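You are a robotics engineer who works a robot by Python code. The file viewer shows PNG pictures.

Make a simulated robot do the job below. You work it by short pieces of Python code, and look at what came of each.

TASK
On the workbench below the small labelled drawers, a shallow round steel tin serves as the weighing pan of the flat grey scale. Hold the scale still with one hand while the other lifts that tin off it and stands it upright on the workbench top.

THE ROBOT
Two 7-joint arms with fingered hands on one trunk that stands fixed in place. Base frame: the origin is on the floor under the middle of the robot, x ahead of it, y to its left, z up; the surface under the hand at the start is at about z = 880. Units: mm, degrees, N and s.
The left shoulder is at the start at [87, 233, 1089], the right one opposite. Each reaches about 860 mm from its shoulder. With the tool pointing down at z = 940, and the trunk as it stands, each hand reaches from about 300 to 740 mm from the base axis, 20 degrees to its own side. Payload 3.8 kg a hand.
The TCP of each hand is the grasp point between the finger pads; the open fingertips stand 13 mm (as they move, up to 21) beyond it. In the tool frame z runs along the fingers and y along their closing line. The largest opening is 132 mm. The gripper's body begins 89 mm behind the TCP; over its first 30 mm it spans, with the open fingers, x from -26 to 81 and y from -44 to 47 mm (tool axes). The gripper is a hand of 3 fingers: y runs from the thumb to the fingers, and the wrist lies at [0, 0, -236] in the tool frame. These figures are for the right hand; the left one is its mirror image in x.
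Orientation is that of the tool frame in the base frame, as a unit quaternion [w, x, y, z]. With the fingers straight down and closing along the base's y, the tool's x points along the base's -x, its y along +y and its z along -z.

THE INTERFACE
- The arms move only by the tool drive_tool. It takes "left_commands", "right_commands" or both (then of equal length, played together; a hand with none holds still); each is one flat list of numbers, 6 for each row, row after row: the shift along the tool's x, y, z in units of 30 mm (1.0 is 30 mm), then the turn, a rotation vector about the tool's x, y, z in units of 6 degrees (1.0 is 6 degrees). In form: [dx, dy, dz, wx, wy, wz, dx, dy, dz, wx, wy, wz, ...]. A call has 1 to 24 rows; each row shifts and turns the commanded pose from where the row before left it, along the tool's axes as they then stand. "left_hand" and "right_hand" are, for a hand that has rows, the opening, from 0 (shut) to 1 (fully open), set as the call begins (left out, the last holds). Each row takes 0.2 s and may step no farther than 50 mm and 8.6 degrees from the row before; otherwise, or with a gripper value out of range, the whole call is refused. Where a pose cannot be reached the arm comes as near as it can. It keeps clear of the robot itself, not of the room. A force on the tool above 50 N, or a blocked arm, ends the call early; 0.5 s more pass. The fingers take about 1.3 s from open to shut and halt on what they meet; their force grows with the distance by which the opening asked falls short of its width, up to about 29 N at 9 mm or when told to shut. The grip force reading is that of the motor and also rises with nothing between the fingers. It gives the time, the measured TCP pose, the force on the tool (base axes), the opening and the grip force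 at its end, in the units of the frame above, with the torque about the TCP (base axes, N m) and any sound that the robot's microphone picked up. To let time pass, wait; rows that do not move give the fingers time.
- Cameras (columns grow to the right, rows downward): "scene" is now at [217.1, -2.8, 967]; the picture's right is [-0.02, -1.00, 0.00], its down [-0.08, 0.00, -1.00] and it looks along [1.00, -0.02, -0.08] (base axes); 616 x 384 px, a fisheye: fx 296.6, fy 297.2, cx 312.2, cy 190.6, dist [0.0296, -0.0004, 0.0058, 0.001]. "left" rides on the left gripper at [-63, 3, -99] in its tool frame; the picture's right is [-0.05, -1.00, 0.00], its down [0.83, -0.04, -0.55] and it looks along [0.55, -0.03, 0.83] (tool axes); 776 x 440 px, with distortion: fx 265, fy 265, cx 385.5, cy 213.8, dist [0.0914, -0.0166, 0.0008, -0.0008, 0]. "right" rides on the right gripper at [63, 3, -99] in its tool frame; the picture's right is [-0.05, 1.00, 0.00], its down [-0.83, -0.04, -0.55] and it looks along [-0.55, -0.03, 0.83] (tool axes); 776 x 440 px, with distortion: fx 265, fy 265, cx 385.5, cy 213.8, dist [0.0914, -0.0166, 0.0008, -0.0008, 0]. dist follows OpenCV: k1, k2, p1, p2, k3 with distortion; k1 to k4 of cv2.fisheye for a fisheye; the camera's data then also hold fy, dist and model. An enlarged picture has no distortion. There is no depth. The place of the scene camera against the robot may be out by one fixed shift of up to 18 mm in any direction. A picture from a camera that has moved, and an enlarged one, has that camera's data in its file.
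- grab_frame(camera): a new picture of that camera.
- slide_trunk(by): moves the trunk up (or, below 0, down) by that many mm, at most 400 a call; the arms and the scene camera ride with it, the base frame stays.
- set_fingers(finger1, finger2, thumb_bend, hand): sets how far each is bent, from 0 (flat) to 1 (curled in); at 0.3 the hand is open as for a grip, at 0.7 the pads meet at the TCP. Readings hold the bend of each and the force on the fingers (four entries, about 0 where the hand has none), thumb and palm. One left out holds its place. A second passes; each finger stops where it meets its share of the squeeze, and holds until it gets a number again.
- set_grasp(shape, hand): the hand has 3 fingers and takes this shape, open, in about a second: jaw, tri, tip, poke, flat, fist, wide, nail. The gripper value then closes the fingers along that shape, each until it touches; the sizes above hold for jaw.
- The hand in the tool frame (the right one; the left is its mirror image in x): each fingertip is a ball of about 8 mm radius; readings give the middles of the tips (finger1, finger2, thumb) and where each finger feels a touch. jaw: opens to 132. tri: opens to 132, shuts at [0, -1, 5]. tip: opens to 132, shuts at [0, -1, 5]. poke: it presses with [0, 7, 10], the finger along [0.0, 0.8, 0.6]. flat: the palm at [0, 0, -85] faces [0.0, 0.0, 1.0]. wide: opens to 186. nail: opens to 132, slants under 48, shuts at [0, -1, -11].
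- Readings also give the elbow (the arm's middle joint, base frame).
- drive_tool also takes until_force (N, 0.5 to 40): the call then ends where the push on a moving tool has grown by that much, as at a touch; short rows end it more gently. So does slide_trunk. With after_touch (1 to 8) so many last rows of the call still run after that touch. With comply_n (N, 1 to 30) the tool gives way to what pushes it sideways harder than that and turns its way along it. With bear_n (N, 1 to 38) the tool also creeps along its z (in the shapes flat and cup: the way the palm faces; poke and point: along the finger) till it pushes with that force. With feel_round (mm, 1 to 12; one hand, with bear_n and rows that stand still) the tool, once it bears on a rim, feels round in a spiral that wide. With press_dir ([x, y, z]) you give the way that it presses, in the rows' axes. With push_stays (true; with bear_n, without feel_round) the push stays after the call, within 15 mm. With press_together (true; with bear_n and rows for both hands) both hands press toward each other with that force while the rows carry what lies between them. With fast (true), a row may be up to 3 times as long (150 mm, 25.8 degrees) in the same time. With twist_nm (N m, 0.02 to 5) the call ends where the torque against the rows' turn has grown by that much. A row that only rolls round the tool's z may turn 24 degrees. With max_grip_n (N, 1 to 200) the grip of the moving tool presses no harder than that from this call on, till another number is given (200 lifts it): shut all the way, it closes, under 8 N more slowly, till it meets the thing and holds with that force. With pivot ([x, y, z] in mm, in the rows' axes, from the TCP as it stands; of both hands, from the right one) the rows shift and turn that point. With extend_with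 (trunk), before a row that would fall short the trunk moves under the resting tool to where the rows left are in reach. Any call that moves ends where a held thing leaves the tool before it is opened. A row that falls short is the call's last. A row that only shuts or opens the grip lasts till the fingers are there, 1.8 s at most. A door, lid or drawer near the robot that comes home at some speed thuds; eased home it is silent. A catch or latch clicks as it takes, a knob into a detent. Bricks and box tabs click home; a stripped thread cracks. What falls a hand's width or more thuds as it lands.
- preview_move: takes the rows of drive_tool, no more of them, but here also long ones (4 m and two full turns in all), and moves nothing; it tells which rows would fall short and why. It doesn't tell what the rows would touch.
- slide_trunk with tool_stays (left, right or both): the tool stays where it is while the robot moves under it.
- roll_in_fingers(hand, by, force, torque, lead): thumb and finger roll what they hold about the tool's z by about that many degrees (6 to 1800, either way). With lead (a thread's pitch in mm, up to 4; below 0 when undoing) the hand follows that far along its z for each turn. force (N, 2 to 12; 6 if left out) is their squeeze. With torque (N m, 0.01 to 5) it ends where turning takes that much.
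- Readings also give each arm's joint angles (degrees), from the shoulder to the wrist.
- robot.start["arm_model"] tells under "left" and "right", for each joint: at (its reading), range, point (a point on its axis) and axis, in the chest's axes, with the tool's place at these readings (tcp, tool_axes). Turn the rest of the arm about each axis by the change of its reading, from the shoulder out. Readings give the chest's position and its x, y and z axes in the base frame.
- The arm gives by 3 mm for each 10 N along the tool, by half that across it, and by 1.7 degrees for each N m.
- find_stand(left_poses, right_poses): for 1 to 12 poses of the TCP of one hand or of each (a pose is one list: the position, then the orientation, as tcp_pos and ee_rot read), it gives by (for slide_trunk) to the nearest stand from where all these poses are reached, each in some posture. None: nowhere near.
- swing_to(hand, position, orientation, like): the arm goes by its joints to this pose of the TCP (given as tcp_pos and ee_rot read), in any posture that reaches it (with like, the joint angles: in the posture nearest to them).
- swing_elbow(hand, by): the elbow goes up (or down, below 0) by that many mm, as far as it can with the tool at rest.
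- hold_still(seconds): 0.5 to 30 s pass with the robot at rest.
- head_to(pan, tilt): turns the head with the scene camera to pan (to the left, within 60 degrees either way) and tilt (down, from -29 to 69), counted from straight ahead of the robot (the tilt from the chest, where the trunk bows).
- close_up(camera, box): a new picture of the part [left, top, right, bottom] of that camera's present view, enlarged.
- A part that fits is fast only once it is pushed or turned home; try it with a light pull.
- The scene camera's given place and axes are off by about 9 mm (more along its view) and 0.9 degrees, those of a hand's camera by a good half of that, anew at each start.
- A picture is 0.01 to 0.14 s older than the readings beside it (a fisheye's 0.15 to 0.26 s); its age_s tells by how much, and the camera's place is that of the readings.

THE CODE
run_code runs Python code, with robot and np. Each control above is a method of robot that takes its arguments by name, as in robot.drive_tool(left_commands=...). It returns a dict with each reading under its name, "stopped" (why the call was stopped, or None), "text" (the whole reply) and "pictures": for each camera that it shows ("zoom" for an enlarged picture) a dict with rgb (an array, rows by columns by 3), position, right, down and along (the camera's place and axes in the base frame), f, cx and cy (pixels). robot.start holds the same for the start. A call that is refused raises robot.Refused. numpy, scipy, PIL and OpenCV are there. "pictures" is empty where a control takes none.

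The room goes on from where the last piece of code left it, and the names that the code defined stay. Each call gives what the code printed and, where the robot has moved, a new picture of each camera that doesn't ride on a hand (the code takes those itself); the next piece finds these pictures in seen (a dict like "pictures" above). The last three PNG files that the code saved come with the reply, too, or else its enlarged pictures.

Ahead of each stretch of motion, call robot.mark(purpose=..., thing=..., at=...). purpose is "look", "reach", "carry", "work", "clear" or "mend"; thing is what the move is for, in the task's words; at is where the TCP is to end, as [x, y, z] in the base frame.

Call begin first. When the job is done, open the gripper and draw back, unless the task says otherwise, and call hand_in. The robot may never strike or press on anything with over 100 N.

Request:
begin()

```text
The code runs in /workdir/runs/start0.
t: 0.0
left_tcp_pos: [427.7, 103.5, 1081.6]
left_ee_rot: [-0.001, -0.001, 1.0, 0.0]
left_contact_force: [0.1, -0.8, 0.8]
left_wrist_torque: [-0.01, -0.01, -0.01]
left_width: 131.9
left_finger_force: 0.1
left_shape: jaw
left_bend: [0.3, 0.3, 0.3]
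left_finger forces: [0.1, 0.1, 0.0, 0.1, 0.1, 0.0]
left_fingertips: [[-12.1, 74.7, 5.4], [12.4, 74.1, 4.5], [0.6, -74.9, 4.1]]
left_joint angles: [136.4, 62.0, -69.0, 103.6, -60.6, 104.4, -12.4]
left_elbow: [341.0, 374.3, 1231.1]
right_tcp_pos: [460.7, -210.7, 1204.9]
right_ee_rot: [-0.001, 0.001, 1.0, 0.001]
right_contact_force: [0.5, 0.1, 0.1]
right_wrist_torque: [0.0, -0.03, -0.01]
right_width: 131.8
right_finger_force: 0.0
right_shape: jaw
right_bend: [0.3, 0.3, 0.3]
right_finger forces: [0.0, 0.0, 0.1, 0.1, 0.1, 0.0]
right_fingertips: [[11.4, 73.1, 4.7], [-11.9, 74.4, 4.8], [0.5, -75.0, 3.9]]
right_joint angles: [159.0, 69.3, -90.9, 80.2, -53.8, 115.2, 139.9]
right_elbow: [273.4, -398.3, 1298.3]
trunk travel left (down, up): [-375.0, 107.0]
chest position: [40.3, -0.8, 1074.4]
chest axes: [[0.8929, -0.0002, -0.4503], [0.0002, 1.0, 0.0], [0.4503, -0.0001, 0.8929]]
head pan, tilt: [-1.3, 4.3]
at 0 s; pictures: scene
```

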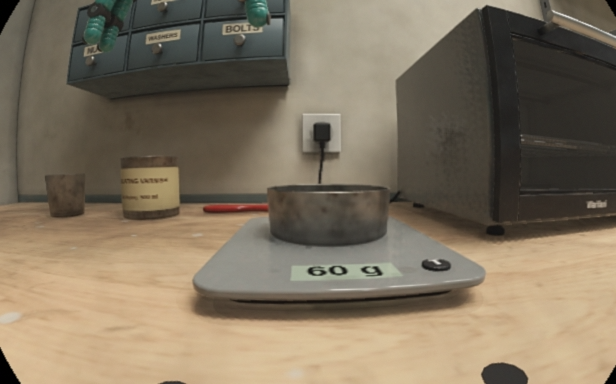

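```python
from PIL import Image
import json
print({k:(v if k not in ('pictures','text','arm_model') else None) for k,v in robot.start.items()})
print(robot.start['arm_model'])
P={}
for c in ['scene','left','right']:
    r=robot.grab_frame(camera=c)
    p=r['pictures'][c]; P[c]=p
    print(c,{k:v for k,v in p.items() if k!='rgb'})
    im=Image.fromarray(p['rgb']); im=im.resize((im.width*2,im.height*2),Image.LANCZOS); im.save(f'{c}0.png')
```

```text
{'stopped': None, 'text': None, 't': 0.0, 'left_tcp_pos': [427.7, 103.5, 1081.6], 'left_ee_rot': [-0.001, -0.001, 1.0, 0.0], 'left_contact_force': [0.1, -0.8, 0.8], 'left_wrist_torque': [-0.01, -0.01, -0.01], 'left_width': 131.9, 'left_finger_force': 0.1, 'left_shape': 'jaw', 'left_bend': [0.3, 0.3, 0.3], 'left_finger forces': [0.1, 0.1, 0.0, 0.1, 0.1, 0.0], 'left_fingertips': [[-12.1, 74.7, 5.4], [12.4, 74.1, 4.5], [0.6, -74.9, 4.1]], 'left_joint angles': [136.4, 62.0, -69.0, 103.6, -60.6, 104.4, -12.4], 'left_elbow': [341.0, 374.3, 1231.1], 'right_tcp_pos': [460.7, -210.7, 1204.9], 'right_ee_rot': [-0.001, 0.001, 1.0, 0.001], 'right_contact_force': [0.5, 0.1, 0.1], 'right_wrist_torque': [0.0, -0.03, -0.01], 'right_width': 131.8, 'right_finger_force': 0.0, 'right_shape': 'jaw', 'right_bend': [0.3, 0.3, 0.3], 'right_finger forces': [0.0, 0.0, 0.1, 0.1, 0.1, 0.0], 'right_fingertips': [[11.4, 73.1, 4.7], [-11.9, 74.4, 4.8], [0.5, -75.0, 3.9]], 'right_joint angles': [159.0, 69.3, -90.9, 80.2, -53.8, 115.2, 139.9], 'right_elbow': [273.4, -398.3, 1298.3], 'trunk travel left (down, up)': [-375.0, 107.0], 'chest position': [40.3, -0.8, 1074.4], 'chest axes': [[0.8929, -0.0002, -0.4503], [0.0002, 1.0, 0.0], [0.4503, -0.0001, 0.8929]], 'head pan, tilt': [-1.3, 4.3], 'pictures': None, 'arm_model': None}
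{'left': {'at': [136.37, 61.98, -69.01, 103.6, -60.62, 104.43, -12.39], 'range': [[-66.0, 170.0], [-23.0, 147.0], [-147.0, 147.0], [2.0, 144.0], [-164.0, 164.0], [-115.0, 115.0], [-172.0, 172.0]], 'point': [[20.0, 173.9, 0.0], [34.1, 232.5, 33.6], [81.4, 282.9, 101.2], [197.7, 375.5, 273.6], [220.2, 294.6, 327.3], [235.1, 103.2, 391.4], [259.9, 103.2, 342.4]], 'axis': [[0.0, -0.9553, -0.2955], [-0.7238, -0.2039, 0.6591], [-0.4897, -0.5213, -0.699], [0.8499, -0.1065, -0.516], [-0.074, 0.9456, -0.3169], [0.8715, 0.2158, 0.4403], [-0.451, 0.0004, 0.8925]], 'slides': [False, False, False, False, False, False, False], 'tcp': [341.7, 103.1, 180.5], 'tool_axes': [[-0.8925, -0.0012, -0.451], [-0.0009, 1.0, -0.0009], [0.451, -0.0004, -0.8925]]}, 'right': {'at': [159.05, 69.29, -90.88, 80.16, -53.79, 115.16, 139.91], 'range': [[-66.0, 170.0], [-23.0, 147.0], [-147.0, 147.0], [2.0, 144.0], [-164.0, 164.0], [-115.0, 115.0], [-172.0, 172.0]], 'point': [[20.0, -173.9, 0.0], [27.3, -231.3, 37.7], [48.5, -287.8, 113.2], [106.9, -395.9, 304.9], [143.2, -351.1, 386.2], [209.9, -211.3, 516.4], [234.7, -211.2, 467.3]], 'axis': [[0.0, -0.9553, 0.2955], [0.9339, -0.1057, -0.3416], [0.2197, -0.5843, 0.7813], [-0.9294, 0.1181, 0.3496], [0.3297, 0.6913, 0.643], [-0.6828, 0.6449, -0.3432], [0.4499, 0.0011, -0.8931]], 'slides': [False, False, False, False, False, False, False], 'tcp': [316.2, -211.0, 305.3], 'tool_axes': [[-0.8931, 0.0012, -0.4499], [0.0006, 1.0, 0.0015], [0.4499, 0.0011, -0.8931]]}}
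scene {'position': array([217.1,  -2.8, 967. ]), 'right': array([-0.0225, -0.9997,  0.    ]), 'down': array([-0.0754,  0.0017, -0.9972]), 'along': array([ 0.9969, -0.0224, -0.0754]), 'f': 296.6, 'cx': 312.2, 'cy': 190.6, 'fy': 297.2, 'dist': array([ 0.0296, -0.0004,  0.0058,  0.001 ]), 'model': 'fisheye', 'age_s': 0.209}
left {'position': array([ 491.4,  107.8, 1180.8]), 'right': array([ 5.310e-02, -9.986e-01,  7.000e-04]), 'down': array([-0.8311, -0.0439,  0.5543]), 'along': array([-0.5535, -0.03  , -0.8323]), 'f': 265.0, 'cx': 385.5, 'cy': 213.8, 'fy': 265.0, 'dist': array([ 0.0914, -0.0166,  0.0008, -0.0008,  0.    ]), 'model': 'radial', 'age_s': 0.015}
right {'position': array([ 398.9, -208.3, 1303.9]), 'right': array([0.0537, 0.9986, 0.002 ]), 'down': array([ 0.8307, -0.0457,  0.5549]), 'along': array([ 0.5541, -0.0281, -0.8319]), 'f': 265.0, 'cx': 385.5, 'cy': 213.8, 'fy': 265.0, 'dist': array([ 0.0914, -0.0166,  0.0008, -0.0008,  0.    ]), 'model': 'radial', 'age_s': 0.023}
at 0 s; pictures: scene0.png, left0.png, right0.png
```

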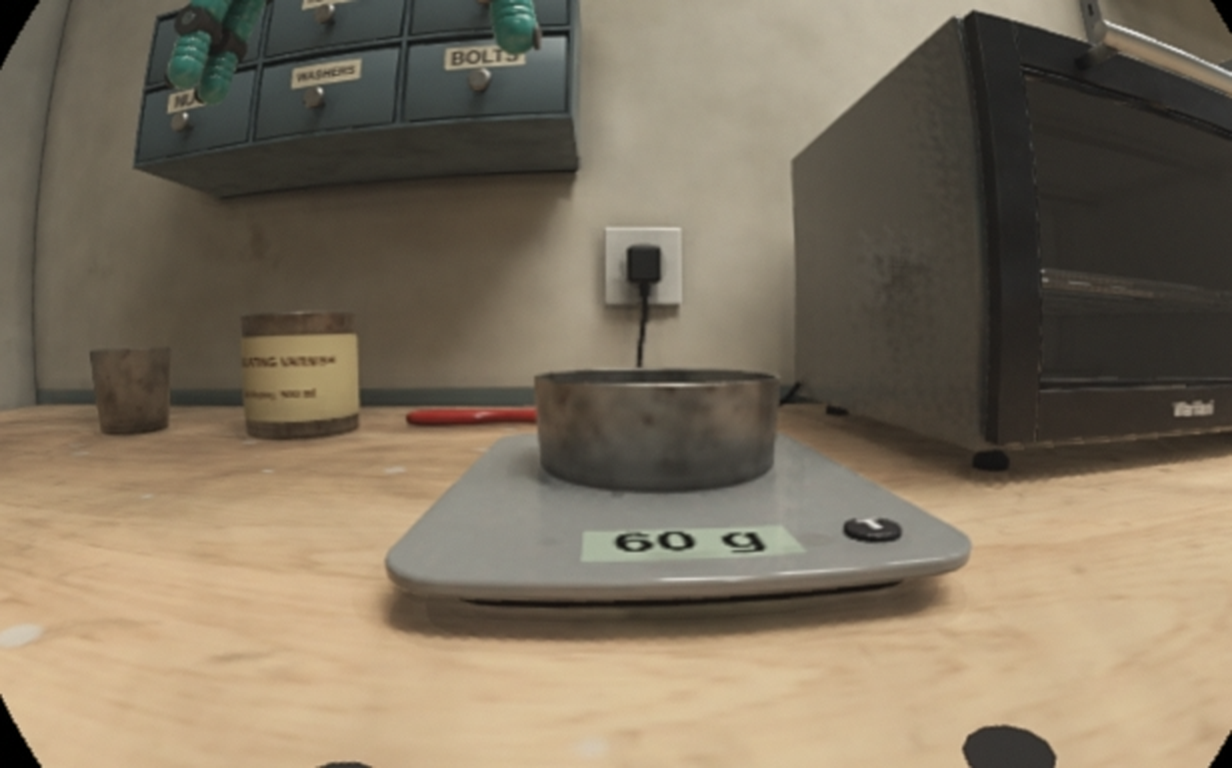

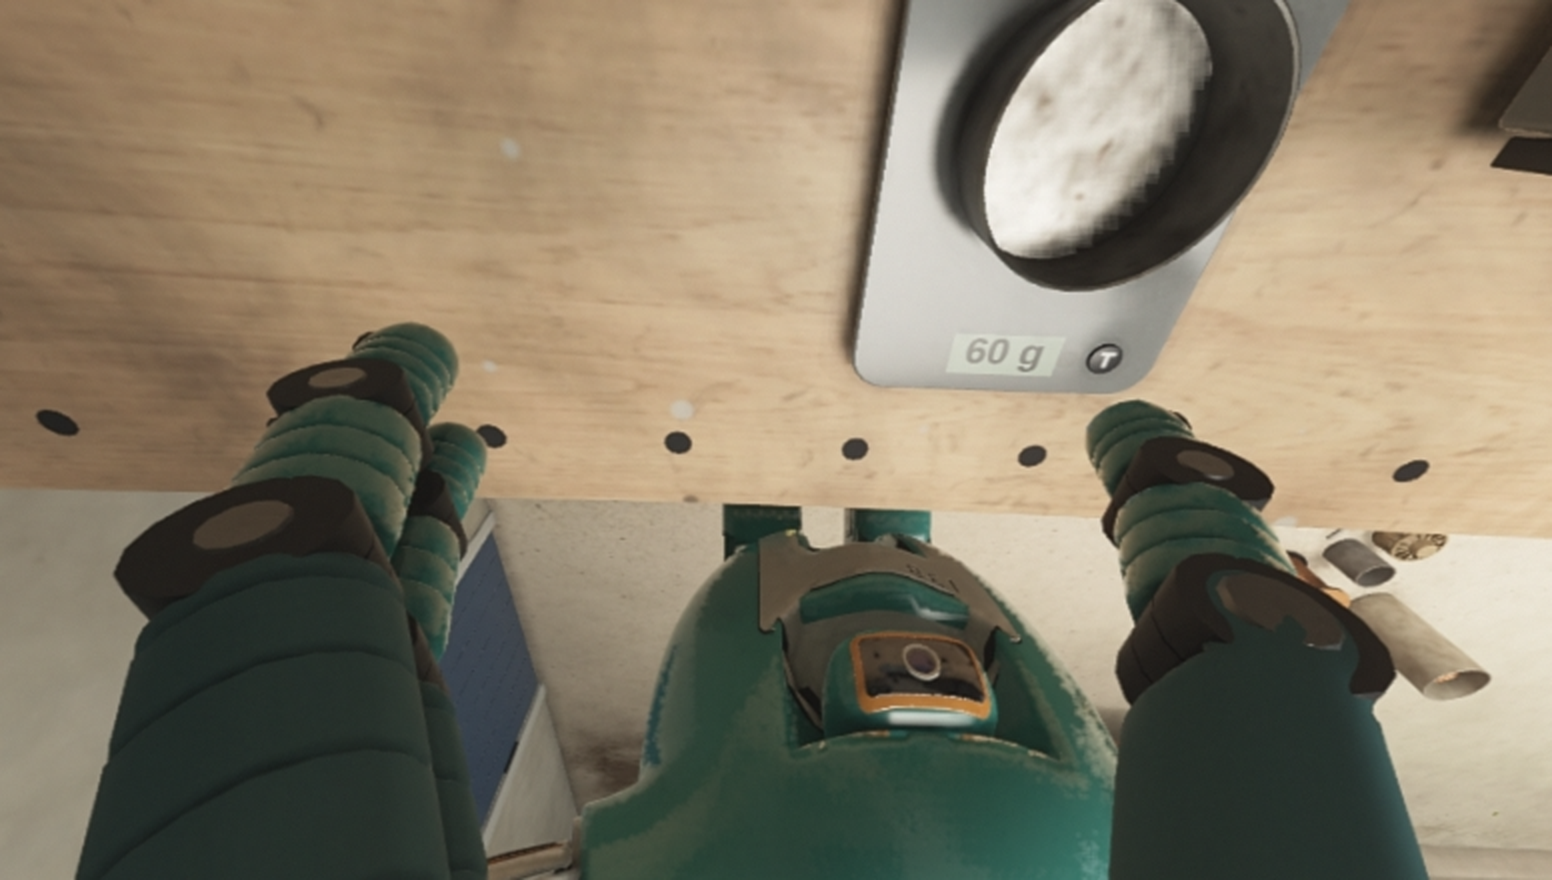

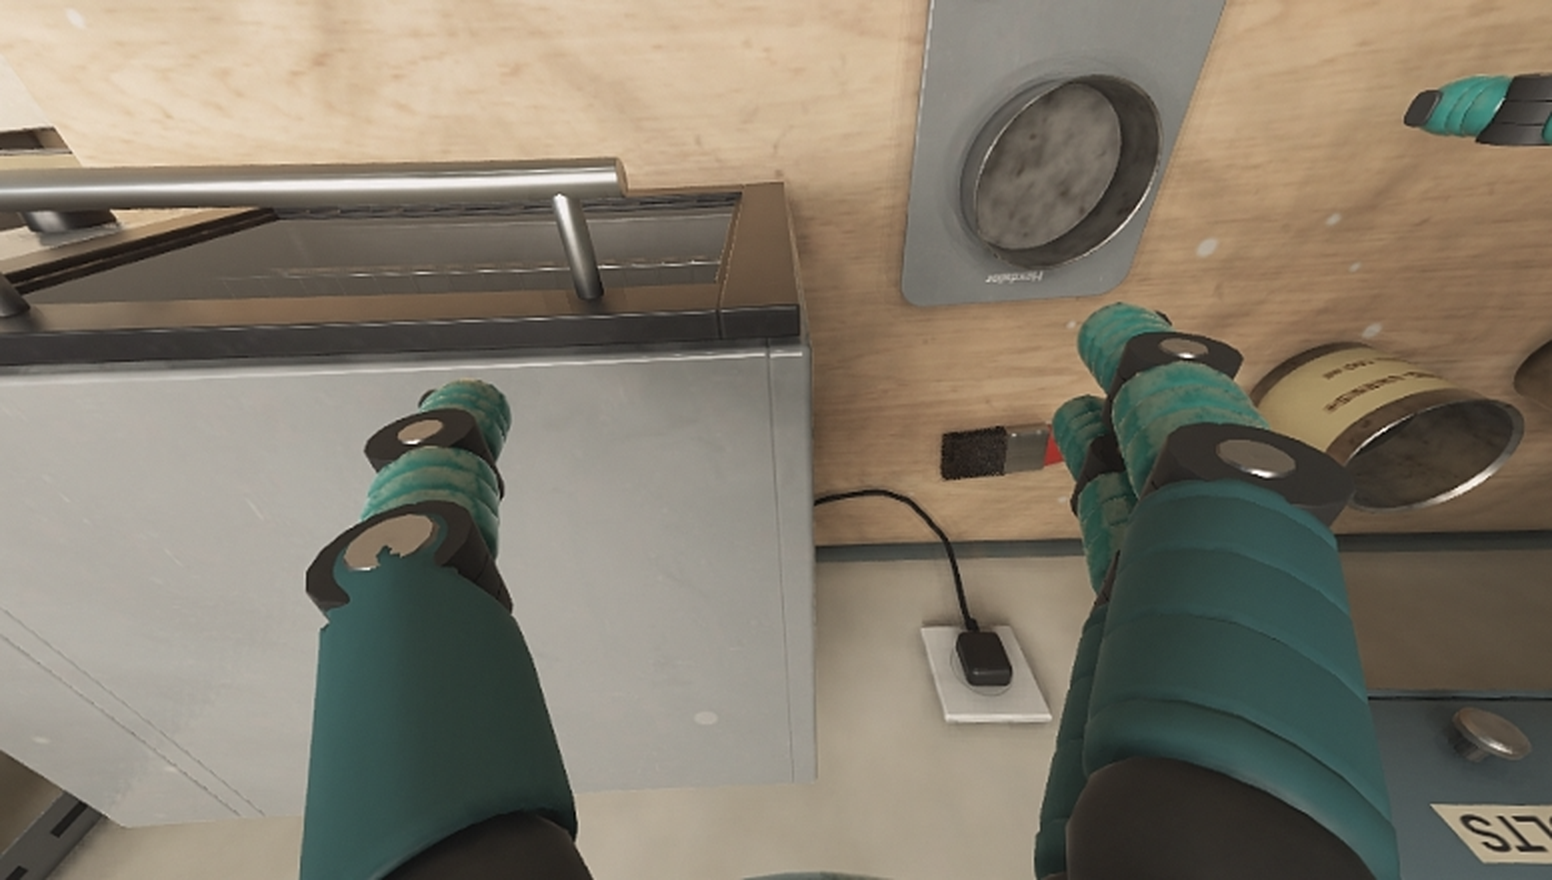

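```python
import cv2
from scipy.spatial.transform import Rotation as Rot
from scipy.optimize import least_squares
def ray(p,u,v):
    K=np.array([[p['f'],0,p['cx']],[0,p.get('fy',p['f']),p['cy']],[0,0,1.]])
    pt=np.array([[[u,v]]],float)
    if p.get('model')=='fisheye':
        n=cv2.fisheye.undistortPoints(pt,K,np.array(p['dist'],float))[0,0]
    elif p.get('dist') is not None:
        n=cv2.undistortPointsIter(pt,K,np.array(p['dist'],float),None,None,(3,100,1e-9))[0,0]
    else: n=np.array([(u-p['cx'])/p['f'],(v-p['cy'])/p['f']])
    d=n[0]*np.array(p['right'])+n[1]*np.array(p['down'])+np.array(p['along'])
    return d/np.linalg.norm(d)
def onz(p,u,v,z):
    d=ray(p,u,v); o=np.array(p['position']); return o+d*(z-o[2])/d[2]
def proj(p,X):
    X=np.atleast_2d(X).astype(float)-np.array(p['position'])
    c=np.stack([X@np.array(p['right']),X@np.array(p['down']),X@np.array(p['along'])],1)
    K=np.array([[p['f'],0,p['cx']],[0,p.get('fy',p['f']),p['cy']],[0,0,1.]])
    if p.get('model')=='fisheye':
        return cv2.fisheye.projectPoints(c[None],np.zeros(3),np.zeros(3),K,np.array(p['dist'],float))[0].reshape(-1,2)
    d=np.array(p['dist'],float) if p.get('dist') is not None else np.zeros(5)
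    return cv2.projectPoints(c,np.zeros(3),np.zeros(3),K,d)[0].reshape(-1,2)
def tri(obs):
    A=np.zeros((3,3));b=np.zeros(3)
    for p,u,v in obs:
        d=ray(p,u,v);M=np.eye(3)-np.outer(d,d);A+=M;b+=M@np.array(p['position'])
    X=np.linalg.solve(A,b)
    return X,[np.linalg.norm(np.cross(X-p['position'],ray(p,u,v))) for p,u,v in obs]
Z={}
for n,c,box in [('s','scene',[180,150,500,330]),('l','left',[400,0,700,220]),('r','right',[420,0,640,170])]:
    r=robot.close_up(camera=c,box=box); p=r['pictures']['zoom']; Z[n]=p
    print(p['rgb'].shape,{k:v for k,v in p.items() if k!='rgb'})
    Image.fromarray(p['rgb']).save(f'z{n}.png')
```

```text
(616, 616, 3) {'position': array([217.1,  -2.8, 967. ]), 'right': array([-0.0225, -0.9997,  0.    ]), 'down': array([-0.0754,  0.0017, -0.9972]), 'along': array([ 0.9969, -0.0224, -0.0754]), 'f': 475.3, 'cx': 243.1, 'cy': 207.1, 'age_s': 0.209}
(443, 776, 3) {'position': array([ 491.4,  107.8, 1180.8]), 'right': array([ 5.310e-02, -9.986e-01,  7.000e-04]), 'down': array([-0.8311, -0.0439,  0.5543]), 'along': array([-0.5535, -0.03  , -0.8323]), 'f': 557.2, 'cx': 68.0, 'cy': 429.3, 'age_s': 0.015}
(443, 776, 3) {'position': array([ 398.9, -208.3, 1303.9]), 'right': array([0.0537, 0.9986, 0.002 ]), 'down': array([ 0.8307, -0.0457,  0.5549]), 'along': array([ 0.5541, -0.0281, -0.8319]), 'f': 720.4, 'cx': 17.4, 'cy': 554.9, 'age_s': 0.023}
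at 0 s; pictures: zs.png, zl.png, zr.png
```

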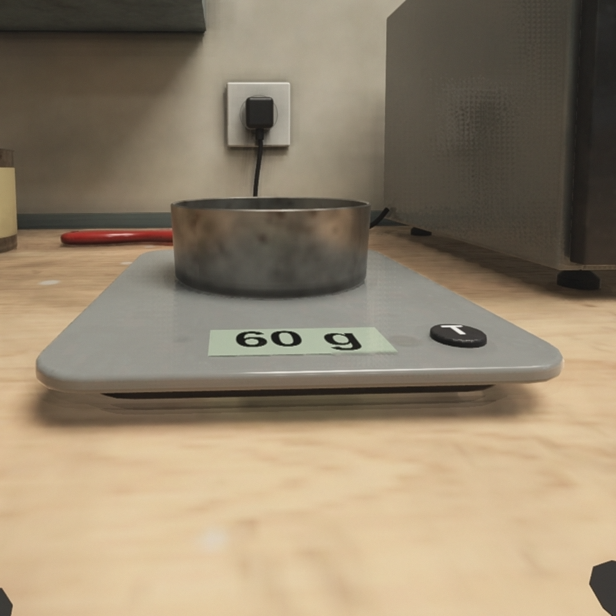

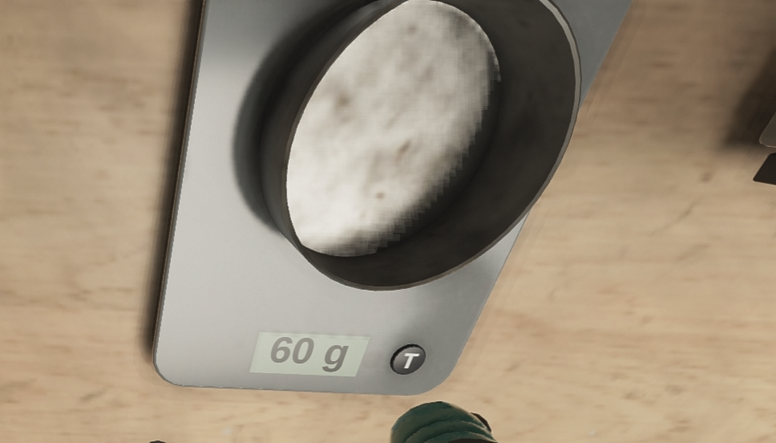

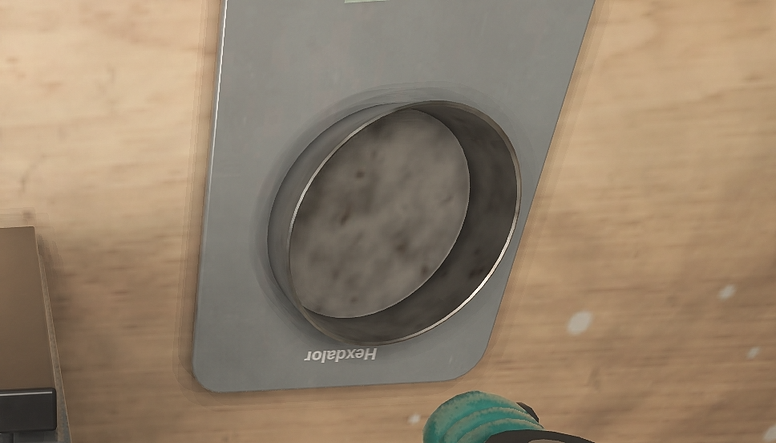

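```python
rimL=[(287,190),(291,145),(310,95),(335,55),(380,8),(556,8),(578,55),(579,105),(560,165),(520,222),(470,264),(420,286),(380,290),(335,280),(300,245)]
rimR=[(289,250),(297,205),(325,160),(370,120),(430,101),(480,112),(510,145),(520,195),(510,245),(480,290),(430,328),(380,344),(335,339),(300,305)]
rimS=[(171,204),(370,203),(270,197),(270,209),(220,208),(320,208)]
def fit(sets,x0):
    def res(x):
        out=[]
        for p,pts in sets:
            for u,v in pts:
                q=onz(p,u,v,x[2]); out.append(np.hypot(*(q[:2]-x[:2]))-x[3])
        return out
    s=least_squares(res,x0); return s.x,np.round(s.fun,1)
print(fit([(Z['l'],rimL),(Z['r'],rimR)],[480,-20,950,50]))
for z in (930,940,945,950):
    for n,pts in (('l',rimL),('r',rimR)):
        Q=np.array([onz(Z[n],u,v,z) for u,v in pts])
        s=least_squares(lambda x:np.hypot(Q[:,0]-x[0],Q[:,1]-x[1])-x[2],[480,-20,50]);print(z,n,s.x.round(1),np.abs(s.fun).max().round(1))
print('button',tri([(Z['l'],408,358),(Z['s'],458,331)]))
for a,b in [((259,332),(210,330)),((369,337),(376,327)),((357,377),(398,351)),((249,373),(208,355))]:
    print('disp',tri([(Z['l'],*a),(Z['s'],*b)]))
for z in (900,905,910):
    print(z,'L',[onz(Z['l'],u,v,z).round(0)[:2].tolist() for u,v in [(207,0),(155,350),(180,386),(415,394),(445,378),(630,0),(408,358),(259,332),(369,337)]])
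    print(z,'R',[onz(Z['r'],u,v,z).round(0)[:2].tolist() for u,v in [(224,0),(194,365),(215,391),(450,380),(482,358),(595,0),(345,2),(386,0)]])
# table spots
print('spot',tri([(P['left'],681/2,409/2),(Z['s'],213,540)]))
print('spot',tri([(P['left'],511/2,148/2),(P['scene'],18/2,635/2)]))
print('spot',tri([(P['right'],1207/2,247/2),(Z['s'],48,283)]))
print('hole',tri([(P['left'],1031/2,455/2),(P['scene'],1010/2,755/2)]))
```

```text
(array([468.7099834 , -32.41867297, 943.12142672,  52.88429506]), array([ 0.3,  0.5,  0.6,  1. ,  2. , -0.6, -0.6, -0.3,  0.4,  0.9,  1.8,
        2.2,  1.8,  2.1,  1.3, -1.2, -0.3, -1.1, -1.2, -1.9, -2.2, -2.5,
       -2.1, -0.4, -0.4, -0.7,  0.1,  0.9, -0.4]))
930 l [466.4 -39.8  56.6] 1.8
930 r [472.3 -26.5  53.8] 0.8
940 l [467.4 -33.9  54.4] 1.8
940 r [470.4 -31.4  52.4] 0.8
945 l [467.9 -31.   53.2] 1.7
945 r [469.4 -33.8  51.7] 0.8
950 l [468.4 -28.   52.1] 1.7
950 r [468.4 -36.2  51. ] 0.8
button (array([369.45379495, -78.12648849, 914.60191266]), [np.float64(0.7742695638913283), np.float64(0.774269563891243)])
disp (array([378.6580878 ,   3.83617682, 912.46753071]), [np.float64(1.2971014671165249), np.float64(1.2971014671165801)])
disp (array([379.43151303, -54.05146988, 912.89828837]), [np.float64(1.018943482824275), np.float64(1.018943482824304)])
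disp (array([356.60054868, -54.52790522, 913.49631886]), [np.float64(1.811522742980564), np.float64(1.811522742980585)])
disp (array([354.93778378,   3.44657512, 912.88527408]), [np.float64(1.1528062096890266), np.float64(1.1528062096890819)])
900 L [[514.0, 53.0], [360.0, 52.0], [338.0, 35.0], [340.0, -102.0], [351.0, -115.0], [523.0, -116.0], [362.0, -89.0], [373.0, -2.0], [374.0, -63.0]]
900 R [[376.0, -114.0], [543.0, -114.0], [559.0, -100.0], [560.0, 35.0], [548.0, 50.0], [385.0, 51.0], [380.0, -60.0], [380.0, -42.0]]
905 L [[513.0, 54.0], [362.0, 53.0], [341.0, 36.0], [343.0, -99.0], [354.0, -111.0], [522.0, -112.0], [365.0, -86.0], [376.0, -0.0], [376.0, -60.0]]
905 R [[377.0, -115.0], [541.0, -115.0], [557.0, -102.0], [558.0, 32.0], [546.0, 47.0], [385.0, 48.0], [380.0, -62.0], [380.0, -44.0]]
910 L [[513.0, 55.0], [365.0, 54.0], [343.0, 37.0], [345.0, -95.0], [356.0, -107.0], [522.0, -108.0], [367.0, -82.0], [378.0, 1.0], [378.0, -57.0]]
910 R [[377.0, -116.0], [539.0, -116.0], [555.0, -103.0], [556.0, 29.0], [544.0, 44.0], [386.0, 45.0], [380.0, -64.0], [381.0, -46.0]]
spot (array([316.47419423,  77.06829571, 899.02480608]), [np.float64(76.39249638262693), np.float64(76.39249638262689)])
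spot (array([418.17266037, 280.42550149, 816.42718134]), [np.float64(28.53784586762129), np.float64(28.537845867621204)])
spot (array([533.33613929, 114.74034306, 888.90994933]), [np.float64(6.745913059667876), np.float64(6.745913059668128)])
hole (array([289.13885382, -73.78336217, 894.97652369]), [np.float64(0.6125263074544753), np.float64(0.612526307454468)])
at 0 s; pictures: none, as the robot has not moved
```

```python
for n,c,box in [('s2','scene',[60,0,300,110]),('s3','scene',[180,240,340,330]),('s4','scene',[380,0,616,250])]:
    r=robot.close_up(camera=c,box=box); p=r['pictures']['zoom']; Z[n]=p
    print(p['rgb'].shape,{k:v for k,v in p.items() if k in('f','cx','cy')})
    Image.fromarray(p['rgb']).save(f'z{n}.png')
print('oven top front left',tri([(P['right'],800/2,335/2),(P['scene'],968/2,14/2)]))
print('oven bottom front left',tri([(P['right'],783/2,183/2),(P['scene'],990/2,445/2)]))
print('oven top back left',tri([(P['right'],817/2,778/2),(P['scene'],793/2,160/2)]))
print('handle post base',tri([(P['right'],592/2,295/2),(P['scene'],1090/2,58/2)]))
print('plug',tri([(P['right'],985/2,660/2),(P['scene'],644/2,262/2)]))
print('knob bolts',tri([(P['right'],1492/2,735/2),(P['scene'],481/2,78/2)]))
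for z in (1080,1100,1120,1140): print('handle end',z,onz(P['right'],622/2,177/2,z).round(0))
for z in (880,885,890):
    print(z,'can',onz(P['scene'],300/2,437/2,z).round(0),onz(P['right'],1330/2,343/2,z).round(0),'cup',onz(P['scene'],135/2,433/2,z).round(0))
    print(' holes',[onz(P['left'],u/2,v/2,z).round(0)[:2].tolist() for u,v in [(57,422),(491,436),(678,442),(854,448),(1031,455),(1410,470)]],'edge',onz(P['left'],600/2,500/2,z).round(0))
print(proj(P['scene'],[[427.7+12,103.5+74.7,1076.5],[427.7-12,103.5+74.1,1077],[427.1,103.5-75,1077.5]])*2)
print(proj(P['right'],[[427.1,103.5-75,1077.5]])*2)
```

```text
(616, 616, 3) {'f': 483.6, 'cx': 636.2, 'cy': 614.9}
(616, 616, 3) {'f': 1004.9, 'cx': 514.4, 'cy': -47.3}
(616, 616, 3) {'f': 251.7, 'cx': 76.0, 'cy': 539.7}
oven top front left (array([ 472.86091432, -197.99870503, 1143.86316422]), [np.float64(5.080357842121445), np.float64(5.080357842121386)])
oven bottom front left (array([ 467.28947387, -197.45793706,  914.63608607]), [np.float64(6.910192587541459), np.float64(6.910192587541516)])
oven top back left (array([ 778.58501097, -191.30575811, 1141.38091122]), [np.float64(8.579883845233702), np.float64(8.579883845233526)])
handle post base (array([ 460.11880267, -269.98294088, 1128.93891791]), [np.float64(1.8992393081180736), np.float64(1.8992393081180963)])
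plug (array([ 820.25343268,  -44.1360379 , 1038.4309387 ]), [np.float64(8.963906809035528), np.float64(8.963906809035631)])
knob bolts (array([ 664.72513568,   96.35733925, 1170.36654619]), [np.float64(7.201796835074103), np.float64(7.201796835074111)])
handle end 1080 [ 431. -266. 1080.]
handle end 1100 [ 428. -261. 1100.]
handle end 1120 [ 425. -256. 1120.]
handle end 1140 [ 422. -251. 1140.]
880 can [705. 280. 880.] [623. 238. 880.] cup [691. 478. 880.]
 holes [[273.0, 535.0], [275.0, 285.0], [276.0, 161.0], [277.0, 38.0], [278.0, -84.0], [280.0, -327.0]] edge [220. 220. 880.]
885 can [677. 264. 885.] [620. 233. 885.] cup [663. 450. 885.]
 holes [[277.0, 528.0], [278.0, 282.0], [280.0, 160.0], [281.0, 39.0], [282.0, -81.0], [284.0, -319.0]] edge [225. 218. 885.]
890 can [649. 248. 890.] [618. 228. 890.] cup [636. 422. 890.]
 holes [[280.0, 520.0], [282.0, 279.0], [283.0, 159.0], [284.0, 40.0], [285.0, -78.0], [287.0, -312.0]] edge [229. 216. 890.]
[[212.86499606 102.51784256]
 [182.29490612  83.11007844]
 [528.99375398  46.82360372]]
[[1476.64556367   92.22330048]]
at 0 s; pictures: zs2.png, zs3.png, zs4.png
```

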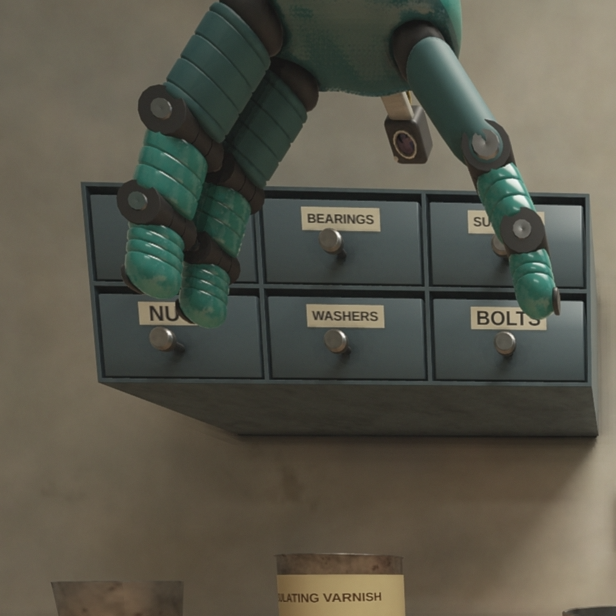

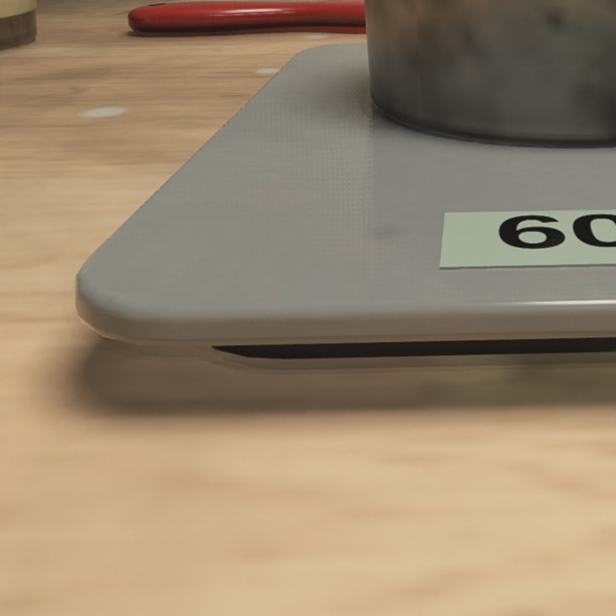

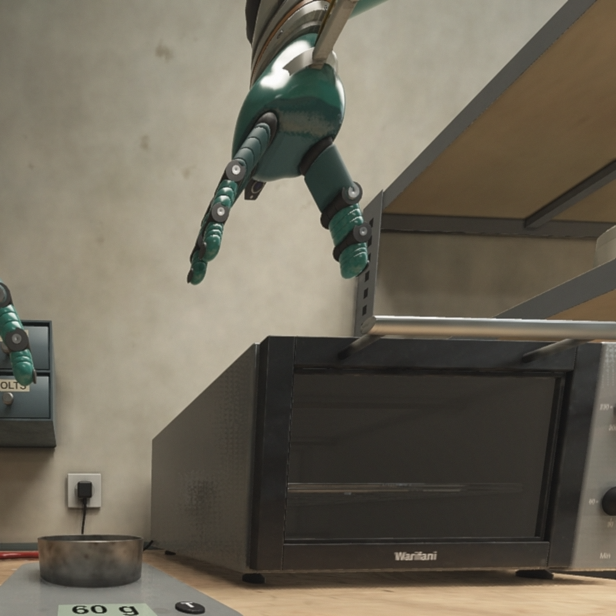

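```python
from scipy.interpolate import CubicSpline
def Rq(q): return Rot.from_quat([q[1],q[2],q[3],q[0]])
def qR(R): q=R.as_quat(); return [q[3],q[0],q[1],q[2]]
def pose(r,h): return np.array(r[h+'_tcp_pos'],float),Rq(r[h+'_ee_rot'])
def path(p0,R0,vias,R1,n,rs=(0,1),ease=True):
    pts=np.array([p0]+list(vias),float)
    s=np.r_[0,np.cumsum(np.linalg.norm(np.diff(pts,axis=0),axis=1))]; s/=s[-1]
    cs=CubicSpline(s,pts,bc_type='natural')
    t=np.linspace(0,1,n+1)
    u=(0.25*t+0.75*(3*t**2-2*t**3)) if ease else t
    rv=(R0.inv()*R1).as_rotvec()
    a=np.clip((u-rs[0])/(rs[1]-rs[0]),0,1)
    return [(cs(x),R0*Rot.from_rotvec(rv*b)) for x,b in zip(u,a)]
def rows(ps):
    out=[]
    for (p,R),(q,S) in zip(ps[:-1],ps[1:]):
        out+=list(R.inv().apply(q-p)/30)+list(np.degrees((R.inv()*S).as_rotvec())/6)
    return [float(x) for x in out]
def show(r):
    for k,v in r.items():
        if k in('pictures','text'): continue
        print(k,v)
Rdown=Rq([0,0,1,0])
zt=np.array([np.tan(np.radians(17)),np.tan(np.radians(13)),-1]); zt/=np.linalg.norm(zt)
ax=np.cross([0,0,-1],zt); Rr=Rot.from_rotvec(ax/np.linalg.norm(ax)*np.arcsin(np.linalg.norm(ax)))*Rdown
print(Rr.as_matrix().round(2)); print(Rr.apply([[12,8,5],[-12,8,5],[0,-9,4],[63,3,-99],[0,0,-236]]).round(1))
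cur=robot.start
pl,Rl0=pose(cur,'left'); pr,Rr0=pose(cur,'right')
N=12
PR=path(pr,Rr0,[(408,-140,1165),(388,-88,1050),(392,-72,945)],Rr,N,rs=(0,0.8))
PL=path(pl,Rl0,[(456,15,1045),(469,-32,985)],Rdown,N)
for a,b in zip(PL,PR): print(a[0].round(0),b[0].round(0))
print(robot.preview_move(left_commands=rows(PL),right_commands=rows(PR))['text'])
print(np.linalg.norm(np.array(rows(PR)).reshape(-1,6)[:,:3],axis=1).max()*30)
```

```text
[[-0.96 -0.03  0.29]
 [ 0.03  0.98  0.22]
 [-0.29  0.22 -0.93]]
[[-10.3   9.3  -6.4]
 [ 12.7   8.5   0.5]
 [  1.4  -7.9  -5.7]
 [-88.7 -16.4  75.1]
 [-67.4 -50.9 220.4]]
[ 428.  104. 1082.] [ 461. -211. 1205.]
[ 430.   97. 1080.] [ 453. -201. 1201.]
[ 433.   87. 1077.] [ 441. -186. 1195.]
[ 438.   73. 1073.] [ 425. -165. 1184.]
[ 443.   57. 1068.] [ 410. -143. 1168.]
[ 448.   40. 1061.] [ 398. -123. 1143.]
[ 453.   24. 1051.] [ 391. -106. 1109.]
[ 458.    9. 1039.] [ 388.  -94. 1072.]
[ 461.   -4. 1026.] [ 388.  -85. 1036.]
[ 464.  -14. 1012.] [ 389.  -79. 1003.]
[ 467.  -23. 1000.] [390. -76. 976.]
[468. -29. 990.] [391. -73. 956.]
[469. -32. 985.] [392. -72. 945.]
right hand would fall short: row 9, 10, 11 (row 9: joint 1, 7 at its end (1 is at the shoulder); short by 23.0 mm and 2.0 degrees; another posture of the arm reaches the last pose; with extend_with the robot looks for a place from which the rows are in reach)
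left fingertips at the last pose, as now bent (base frame): [[481.0, 41.0, 980.0], [457.0, 41.0, 980.0], [469.0, -108.0, 981.0]]
right fingertips at the last pose, as now bent (base frame): [[380.0, 1.0, 952.0], [403.0, 0.0, 959.0], [396.0, -145.0, 925.0]]
39.427355924962086
at 0 s; pictures: scene
```

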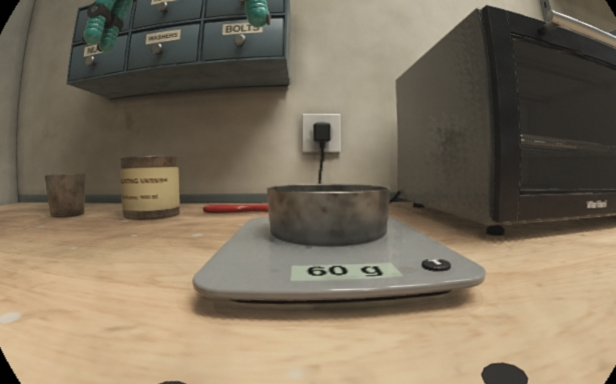

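```python
def orient(yaw,lean,ldir):
    # lean: angle; ldir: direction (deg in base xy) toward which the wrist leans
    d=np.array([np.cos(np.radians(ldir)),np.sin(np.radians(ldir)),0])
    return Rot.from_rotvec(np.cross([0,0,1],d)*np.radians(lean))*Rot.from_euler('z',yaw,degrees=True)*Rdown
for yaw,lean,ld,tgt in [(30,21,217,(394,-63,945)),(50,22,215,(394,-63,945)),(70,22,205,(393,-60,945)),(90,22,185,(391,-54,945)),(100,22,190,(392,-57,945)),(115,22,205,(395,-67,945))]:
    R1=orient(yaw,lean,ld)
    n=14
    PR=path(pr,Rr0,[(408,-140,1165),(388,-80,1050),tgt],R1,n,rs=(0,1))
    PL=path(pl,Rl0,[(456,15,1045),(469,-32,985)],Rdown,n)
    rr=np.array(rows(PR)).reshape(-1,6)
    print(yaw,np.linalg.norm(rr[:,3:],axis=1).max()*6, R1.apply([[12,8,5],[-12,8,5],[0,-9,4],[63,3,-99],[0,0,-236]]).round(1).tolist())
    PR.append((np.array(tgt)-[0,0,32],R1)); PL.append((np.array([469,-32,940.]),Rdown))
    print(robot.preview_move(left_commands=rows(PL),right_commands=rows(PR))['text'].split('\n')[0])
```

```text
30 3.5757324153201453 [[-12.4, 2.4, -8.6], [7.1, 13.5, -0.1], [5.7, -6.9, -4.1], [-81.1, -47.8, 70.1], [-67.5, -50.9, 220.3]]
every row is in reach
50 5.321217685410071 [[-11.5, -2.4, -9.8], [2.6, 15.0, -1.1], [8.0, -5.0, -2.8], [-69.5, -65.0, 68.7], [-72.4, -50.7, 218.8]]
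every row is in reach
70 7.139896144012582 [[-9.0, -7.3, -9.9], [-1.9, 14.7, -3.6], [9.4, -2.6, -1.3], [-54.9, -72.4, 74.3], [-80.1, -37.4, 218.8]]
every row is in reach
90 9.008847462556881 [[-5.5, -11.8, -8.0], [-5.6, 12.2, -7.2], [9.8, 0.1, -0.4], [-39.3, -66.2, 88.6], [-88.1, -7.7, 218.8]]
every row is in reach
100 9.952941680117858 [[-3.4, -12.8, -7.6], [-7.5, 10.9, -7.6], [9.7, 1.7, -0.3], [-28.3, -69.0, 90.7], [-87.1, -15.4, 218.8]]
every row is in reach
115 11.376676168364458 [[0.0, -13.2, -7.6], [-10.1, 8.5, -7.6], [8.9, 4.2, -0.3], [-9.5, -73.9, 90.7], [-80.1, -37.4, 218.8]]
every row is in reach
at 0 s; pictures: scene
```

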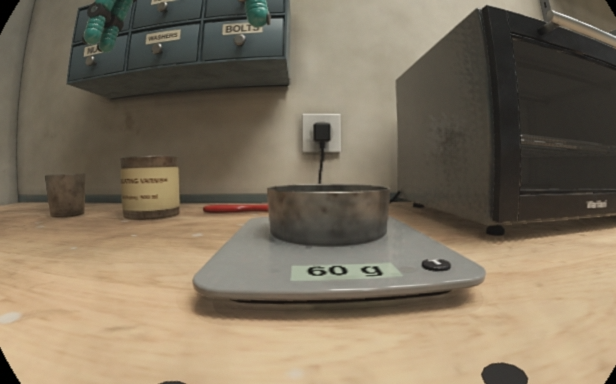

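```python
Rr=orient(92,22,184)
n=16
PR=path(pr,Rr0,[(402,-145,1172),(383,-75,1055),(388,-53,945)],Rr,n,rs=(0.03,1))
PL=path(pl,Rl0,[(456,15,1045),(469,-32,985)],Rdown,n)
rr=np.array(rows(PR)).reshape(-1,6); print(np.linalg.norm(rr[:,3:],axis=1).max()*6)
# clearance of right thumb to the oven box / handle
for i,(p,R) in enumerate(PR[:9]):
    w=max(9,75-66*i*0.2/1.5); t=p+R.apply([0,-w,4])
    d=np.linalg.norm([max(0,465-t[0]),max(0,t[1]+190),max(0,t[2]-1148)])
    dh=np.linalg.norm([t[0]-424,max(0,t[1]+248),t[2]-1130])
    print(i,t.round(0),round(d),round(dh))
pv=robot.preview_move(left_commands=rows(PL),right_commands=rows(PR))['text'];print(pv)
if pv.startswith('every row') and np.linalg.norm(rr[:,3:],axis=1).max()*6<8.55:
    robot.mark(purpose='reach',thing='flat grey scale (right hand) and steel tin (left hand)',at=[388,-53,945])
    cur=robot.drive_tool(left_commands=rows(PL),right_commands=rows(PR),right_hand=0.0,left_hand=1.0)
    show(cur)
    P1={}
    for c in ['left','right']:
        p=robot.grab_frame(camera=c)['pictures'][c]; P1[c]=p
        im=Image.fromarray(p['rgb']); im.resize((im.width*2,im.height*2),Image.LANCZOS).save(f'{c}1.png')
```

```text
8.30738557304727
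0 [ 461. -286. 1201.] 53 80
1 [ 455. -271. 1199.] 52 75
2 [ 448. -252. 1196.] 51 70
3 [ 439. -230. 1192.] 50 66
4 [ 428. -205. 1185.] 52 70
5 [ 417. -179. 1174.] 56 82
6 [ 405. -152. 1158.] 71 102
7 [ 396. -126. 1136.] 94 125
8 [ 391. -106. 1110.] 112 147
every row is in reach
left fingertips at the last pose, as now bent (base frame): [[481.0, 42.0, 980.0], [457.0, 42.0, 980.0], [469.0, -107.0, 981.0]]
right fingertips at the last pose, as now bent (base frame): [[322.0, -68.0, 912.0], [321.0, -44.0, 912.0], [459.0, -51.0, 969.0]]
stopped None
t 3.7
left_tcp_pos [469.2, -33.8, 985.4]
left_ee_rot [0.0, -0.001, 1.0, 0.0]
left_contact_force [0.7, 0.3, -0.2]
left_wrist_torque [-0.02, 0.0, 0.0]
left_width 131.9
left_finger_force 0.1
left_shape jaw
left_bend [0.3, 0.3, 0.3]
left_finger forces [0.0, 0.0, 0.0, 0.0, 0.0, 0.1]
left_fingertips [[-12.1, 74.7, 5.4], [12.4, 74.1, 4.5], [0.6, -74.9, 4.1]]
left_joint angles [131.9, 38.2, -75.9, 88.9, -71.9, 94.3, -9.3]
left_elbow [393.9, 255.7, 1189.1]
right_tcp_pos [389.0, -54.1, 943.2]
right_ee_rot [-0.141, 0.707, -0.681, 0.127]
right_contact_force [0.4, -0.1, -0.1]
right_wrist_torque [0.0, 0.01, -0.01]
right_width 39.4
right_finger_force 0.1
right_shape jaw
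right_bend [0.6, 0.6, 0.56]
right_finger forces [0.0, 0.0, 0.0, 0.0, 0.1, 0.0]
right_fingertips [[12.1, 25.2, 4.4], [-11.8, 24.9, 5.2], [0.2, -30.9, 3.5]]
right_joint angles [139.9, 56.8, -87.4, 136.8, -90.1, 79.2, 108.7]
right_elbow [353.6, -346.1, 1234.7]
left joints allow a turn about the tool's z of [160.0, -210.0]
right joints allow a turn about the tool's z of [60.0, -280.0]
trunk travel left (down, up) [-375.0, 107.0]
chest position [40.3, -0.8, 1074.0]
chest axes [[0.8926, 0.0, -0.4509], [0.0, 1.0, 0.0], [0.4509, 0.0, 0.8926]]
head pan, tilt [-1.3, 4.3]
at 5 s; pictures: scene, left1.png, right1.png
```

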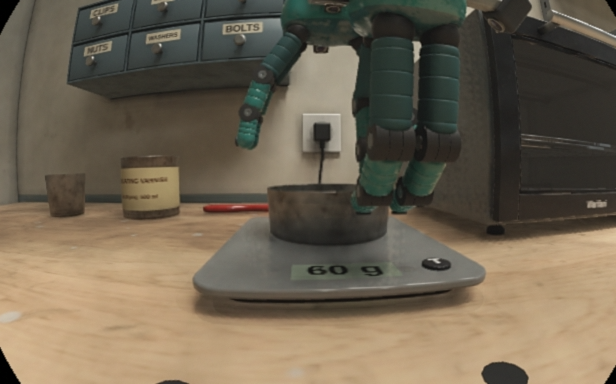

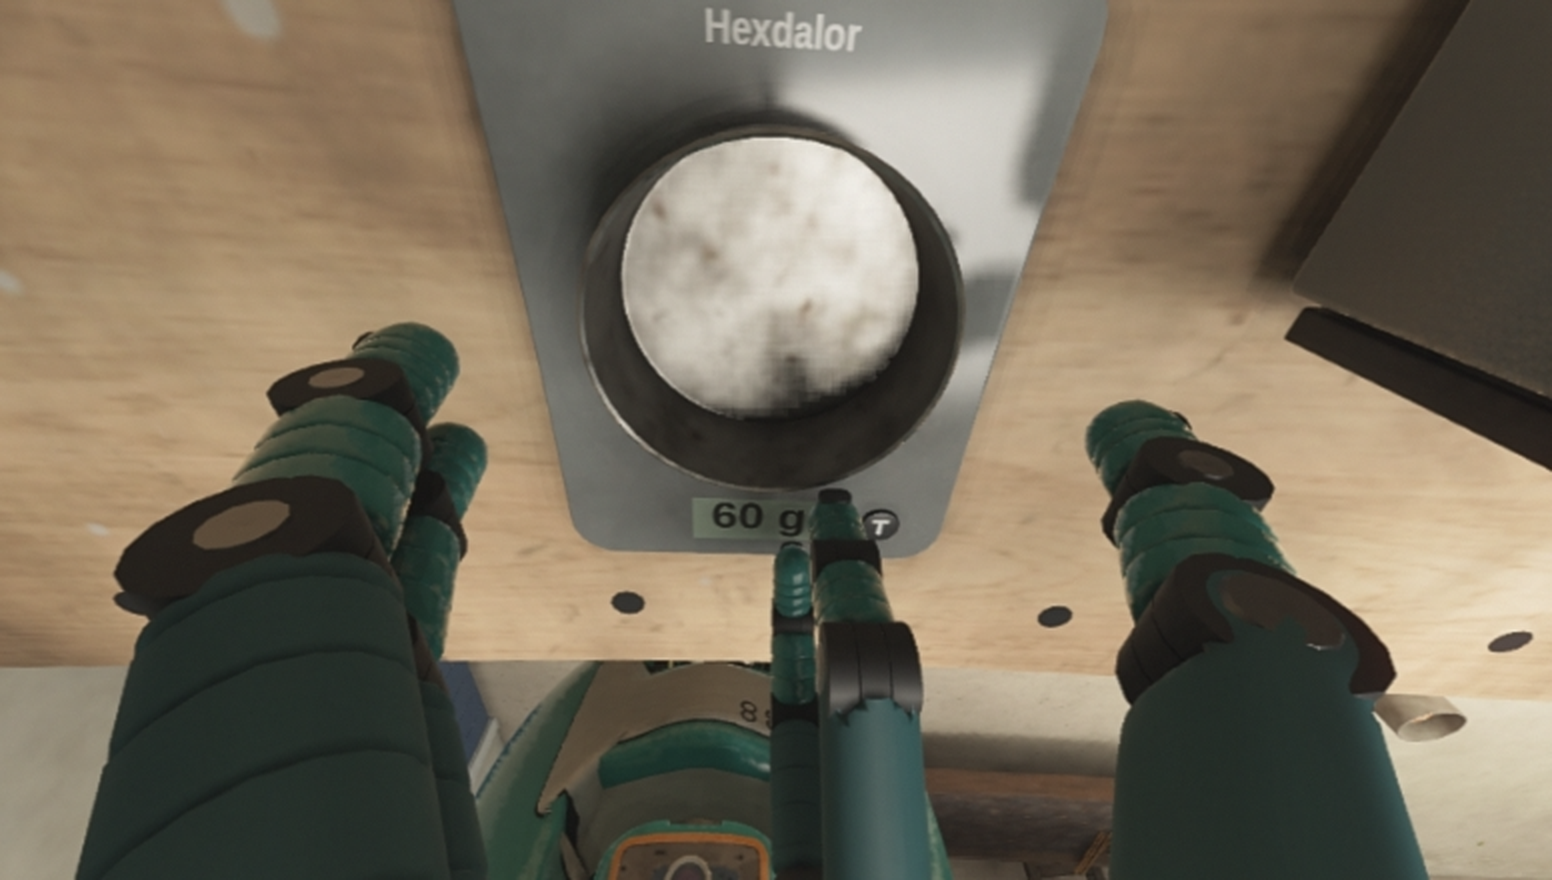

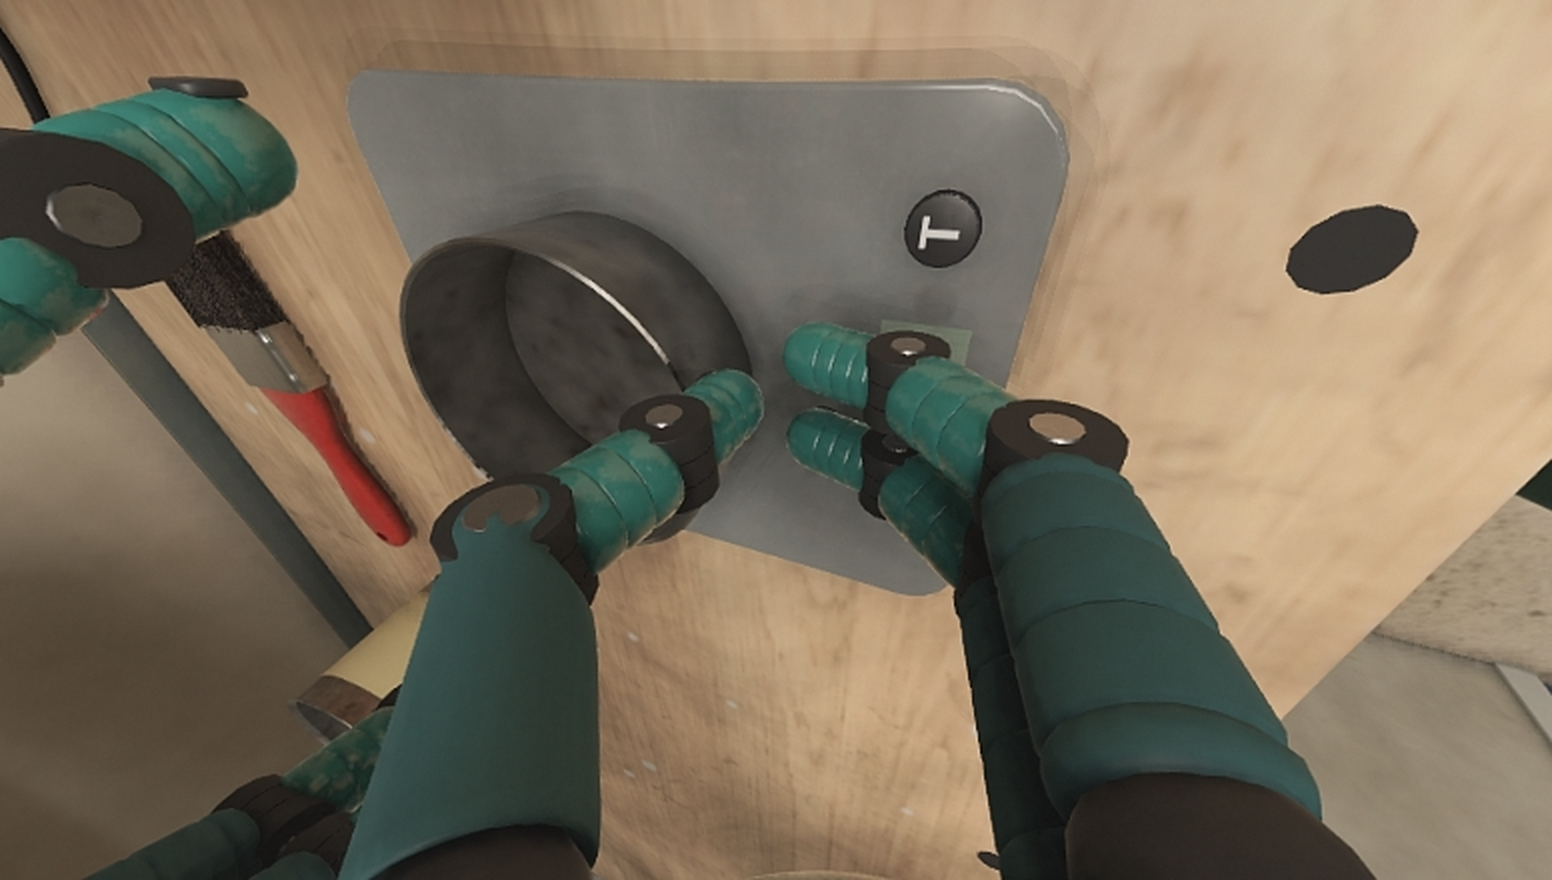

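```python
P2={}
for c in ['scene','left','right']:
    r=robot.grab_frame(camera=c); P2[c]=r['pictures'][c]
print({k:v for k,v in r.items() if k not in('pictures','text')})
for n,c,box in [('s5','scene',[180,150,500,330]),('l2','left',[230,40,560,300]),('r2','right',[180,70,560,300])]:
    r=robot.close_up(camera=c,box=box); p=r['pictures']['zoom']; Z[n]=p
    print(p['rgb'].shape,{k:v for k,v in p.items() if k!='rgb'})
    im=Image.fromarray(p['rgb']).resize((p['rgb'].shape[1]*2,p['rgb'].shape[0]*2),Image.LANCZOS); a=np.array(im)
    th=np.linspace(0,2*np.pi,72)
    for z,rad in ((943,53),(905,51.5)):
        for u,v in proj(p,np.c_[468.7+rad*np.cos(th),-32.4+rad*np.sin(th),np.full(72,z)]):
            cv2.circle(a,(int(u*2+.5),int(v*2+.5)),2,(255,0,0),-1)
    Image.fromarray(a).save(f'z{n}.png')
```

```text
{'stopped': None, 'taken': ''}
(616, 616, 3) {'position': array([217. ,  -2.8, 966.6]), 'right': array([-0.0223, -0.9998,  0.    ]), 'down': array([-0.0754,  0.0017, -0.9972]), 'along': array([ 0.9969, -0.0222, -0.0754]), 'f': 475.3, 'cx': 243.1, 'cy': 207.1, 'age_s': 0.218}
(443, 776, 3) {'position': array([ 532.8,  -27.8, 1083.4]), 'right': array([ 0.0525, -0.9986,  0.001 ]), 'down': array([-0.8313, -0.0432,  0.5542]), 'along': array([-0.5534, -0.03  , -0.8324]), 'f': 462.4, 'cx': 372.3, 'cy': 293.5, 'age_s': 0.024}
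(443, 776, 3) {'position': array([ 350.6, -121.3, 1034.9]), 'right': array([-0.9279,  0.0207, -0.3722]), 'down': array([-0.1993,  0.8162,  0.5422]), 'along': array([ 0.315 ,  0.5773, -0.7533]), 'f': 519.3, 'cx': 414.7, 'cy': 275.2, 'age_s': 0.032}
at 5 s; pictures: zs5.png, zl2.png, zr2.png
```

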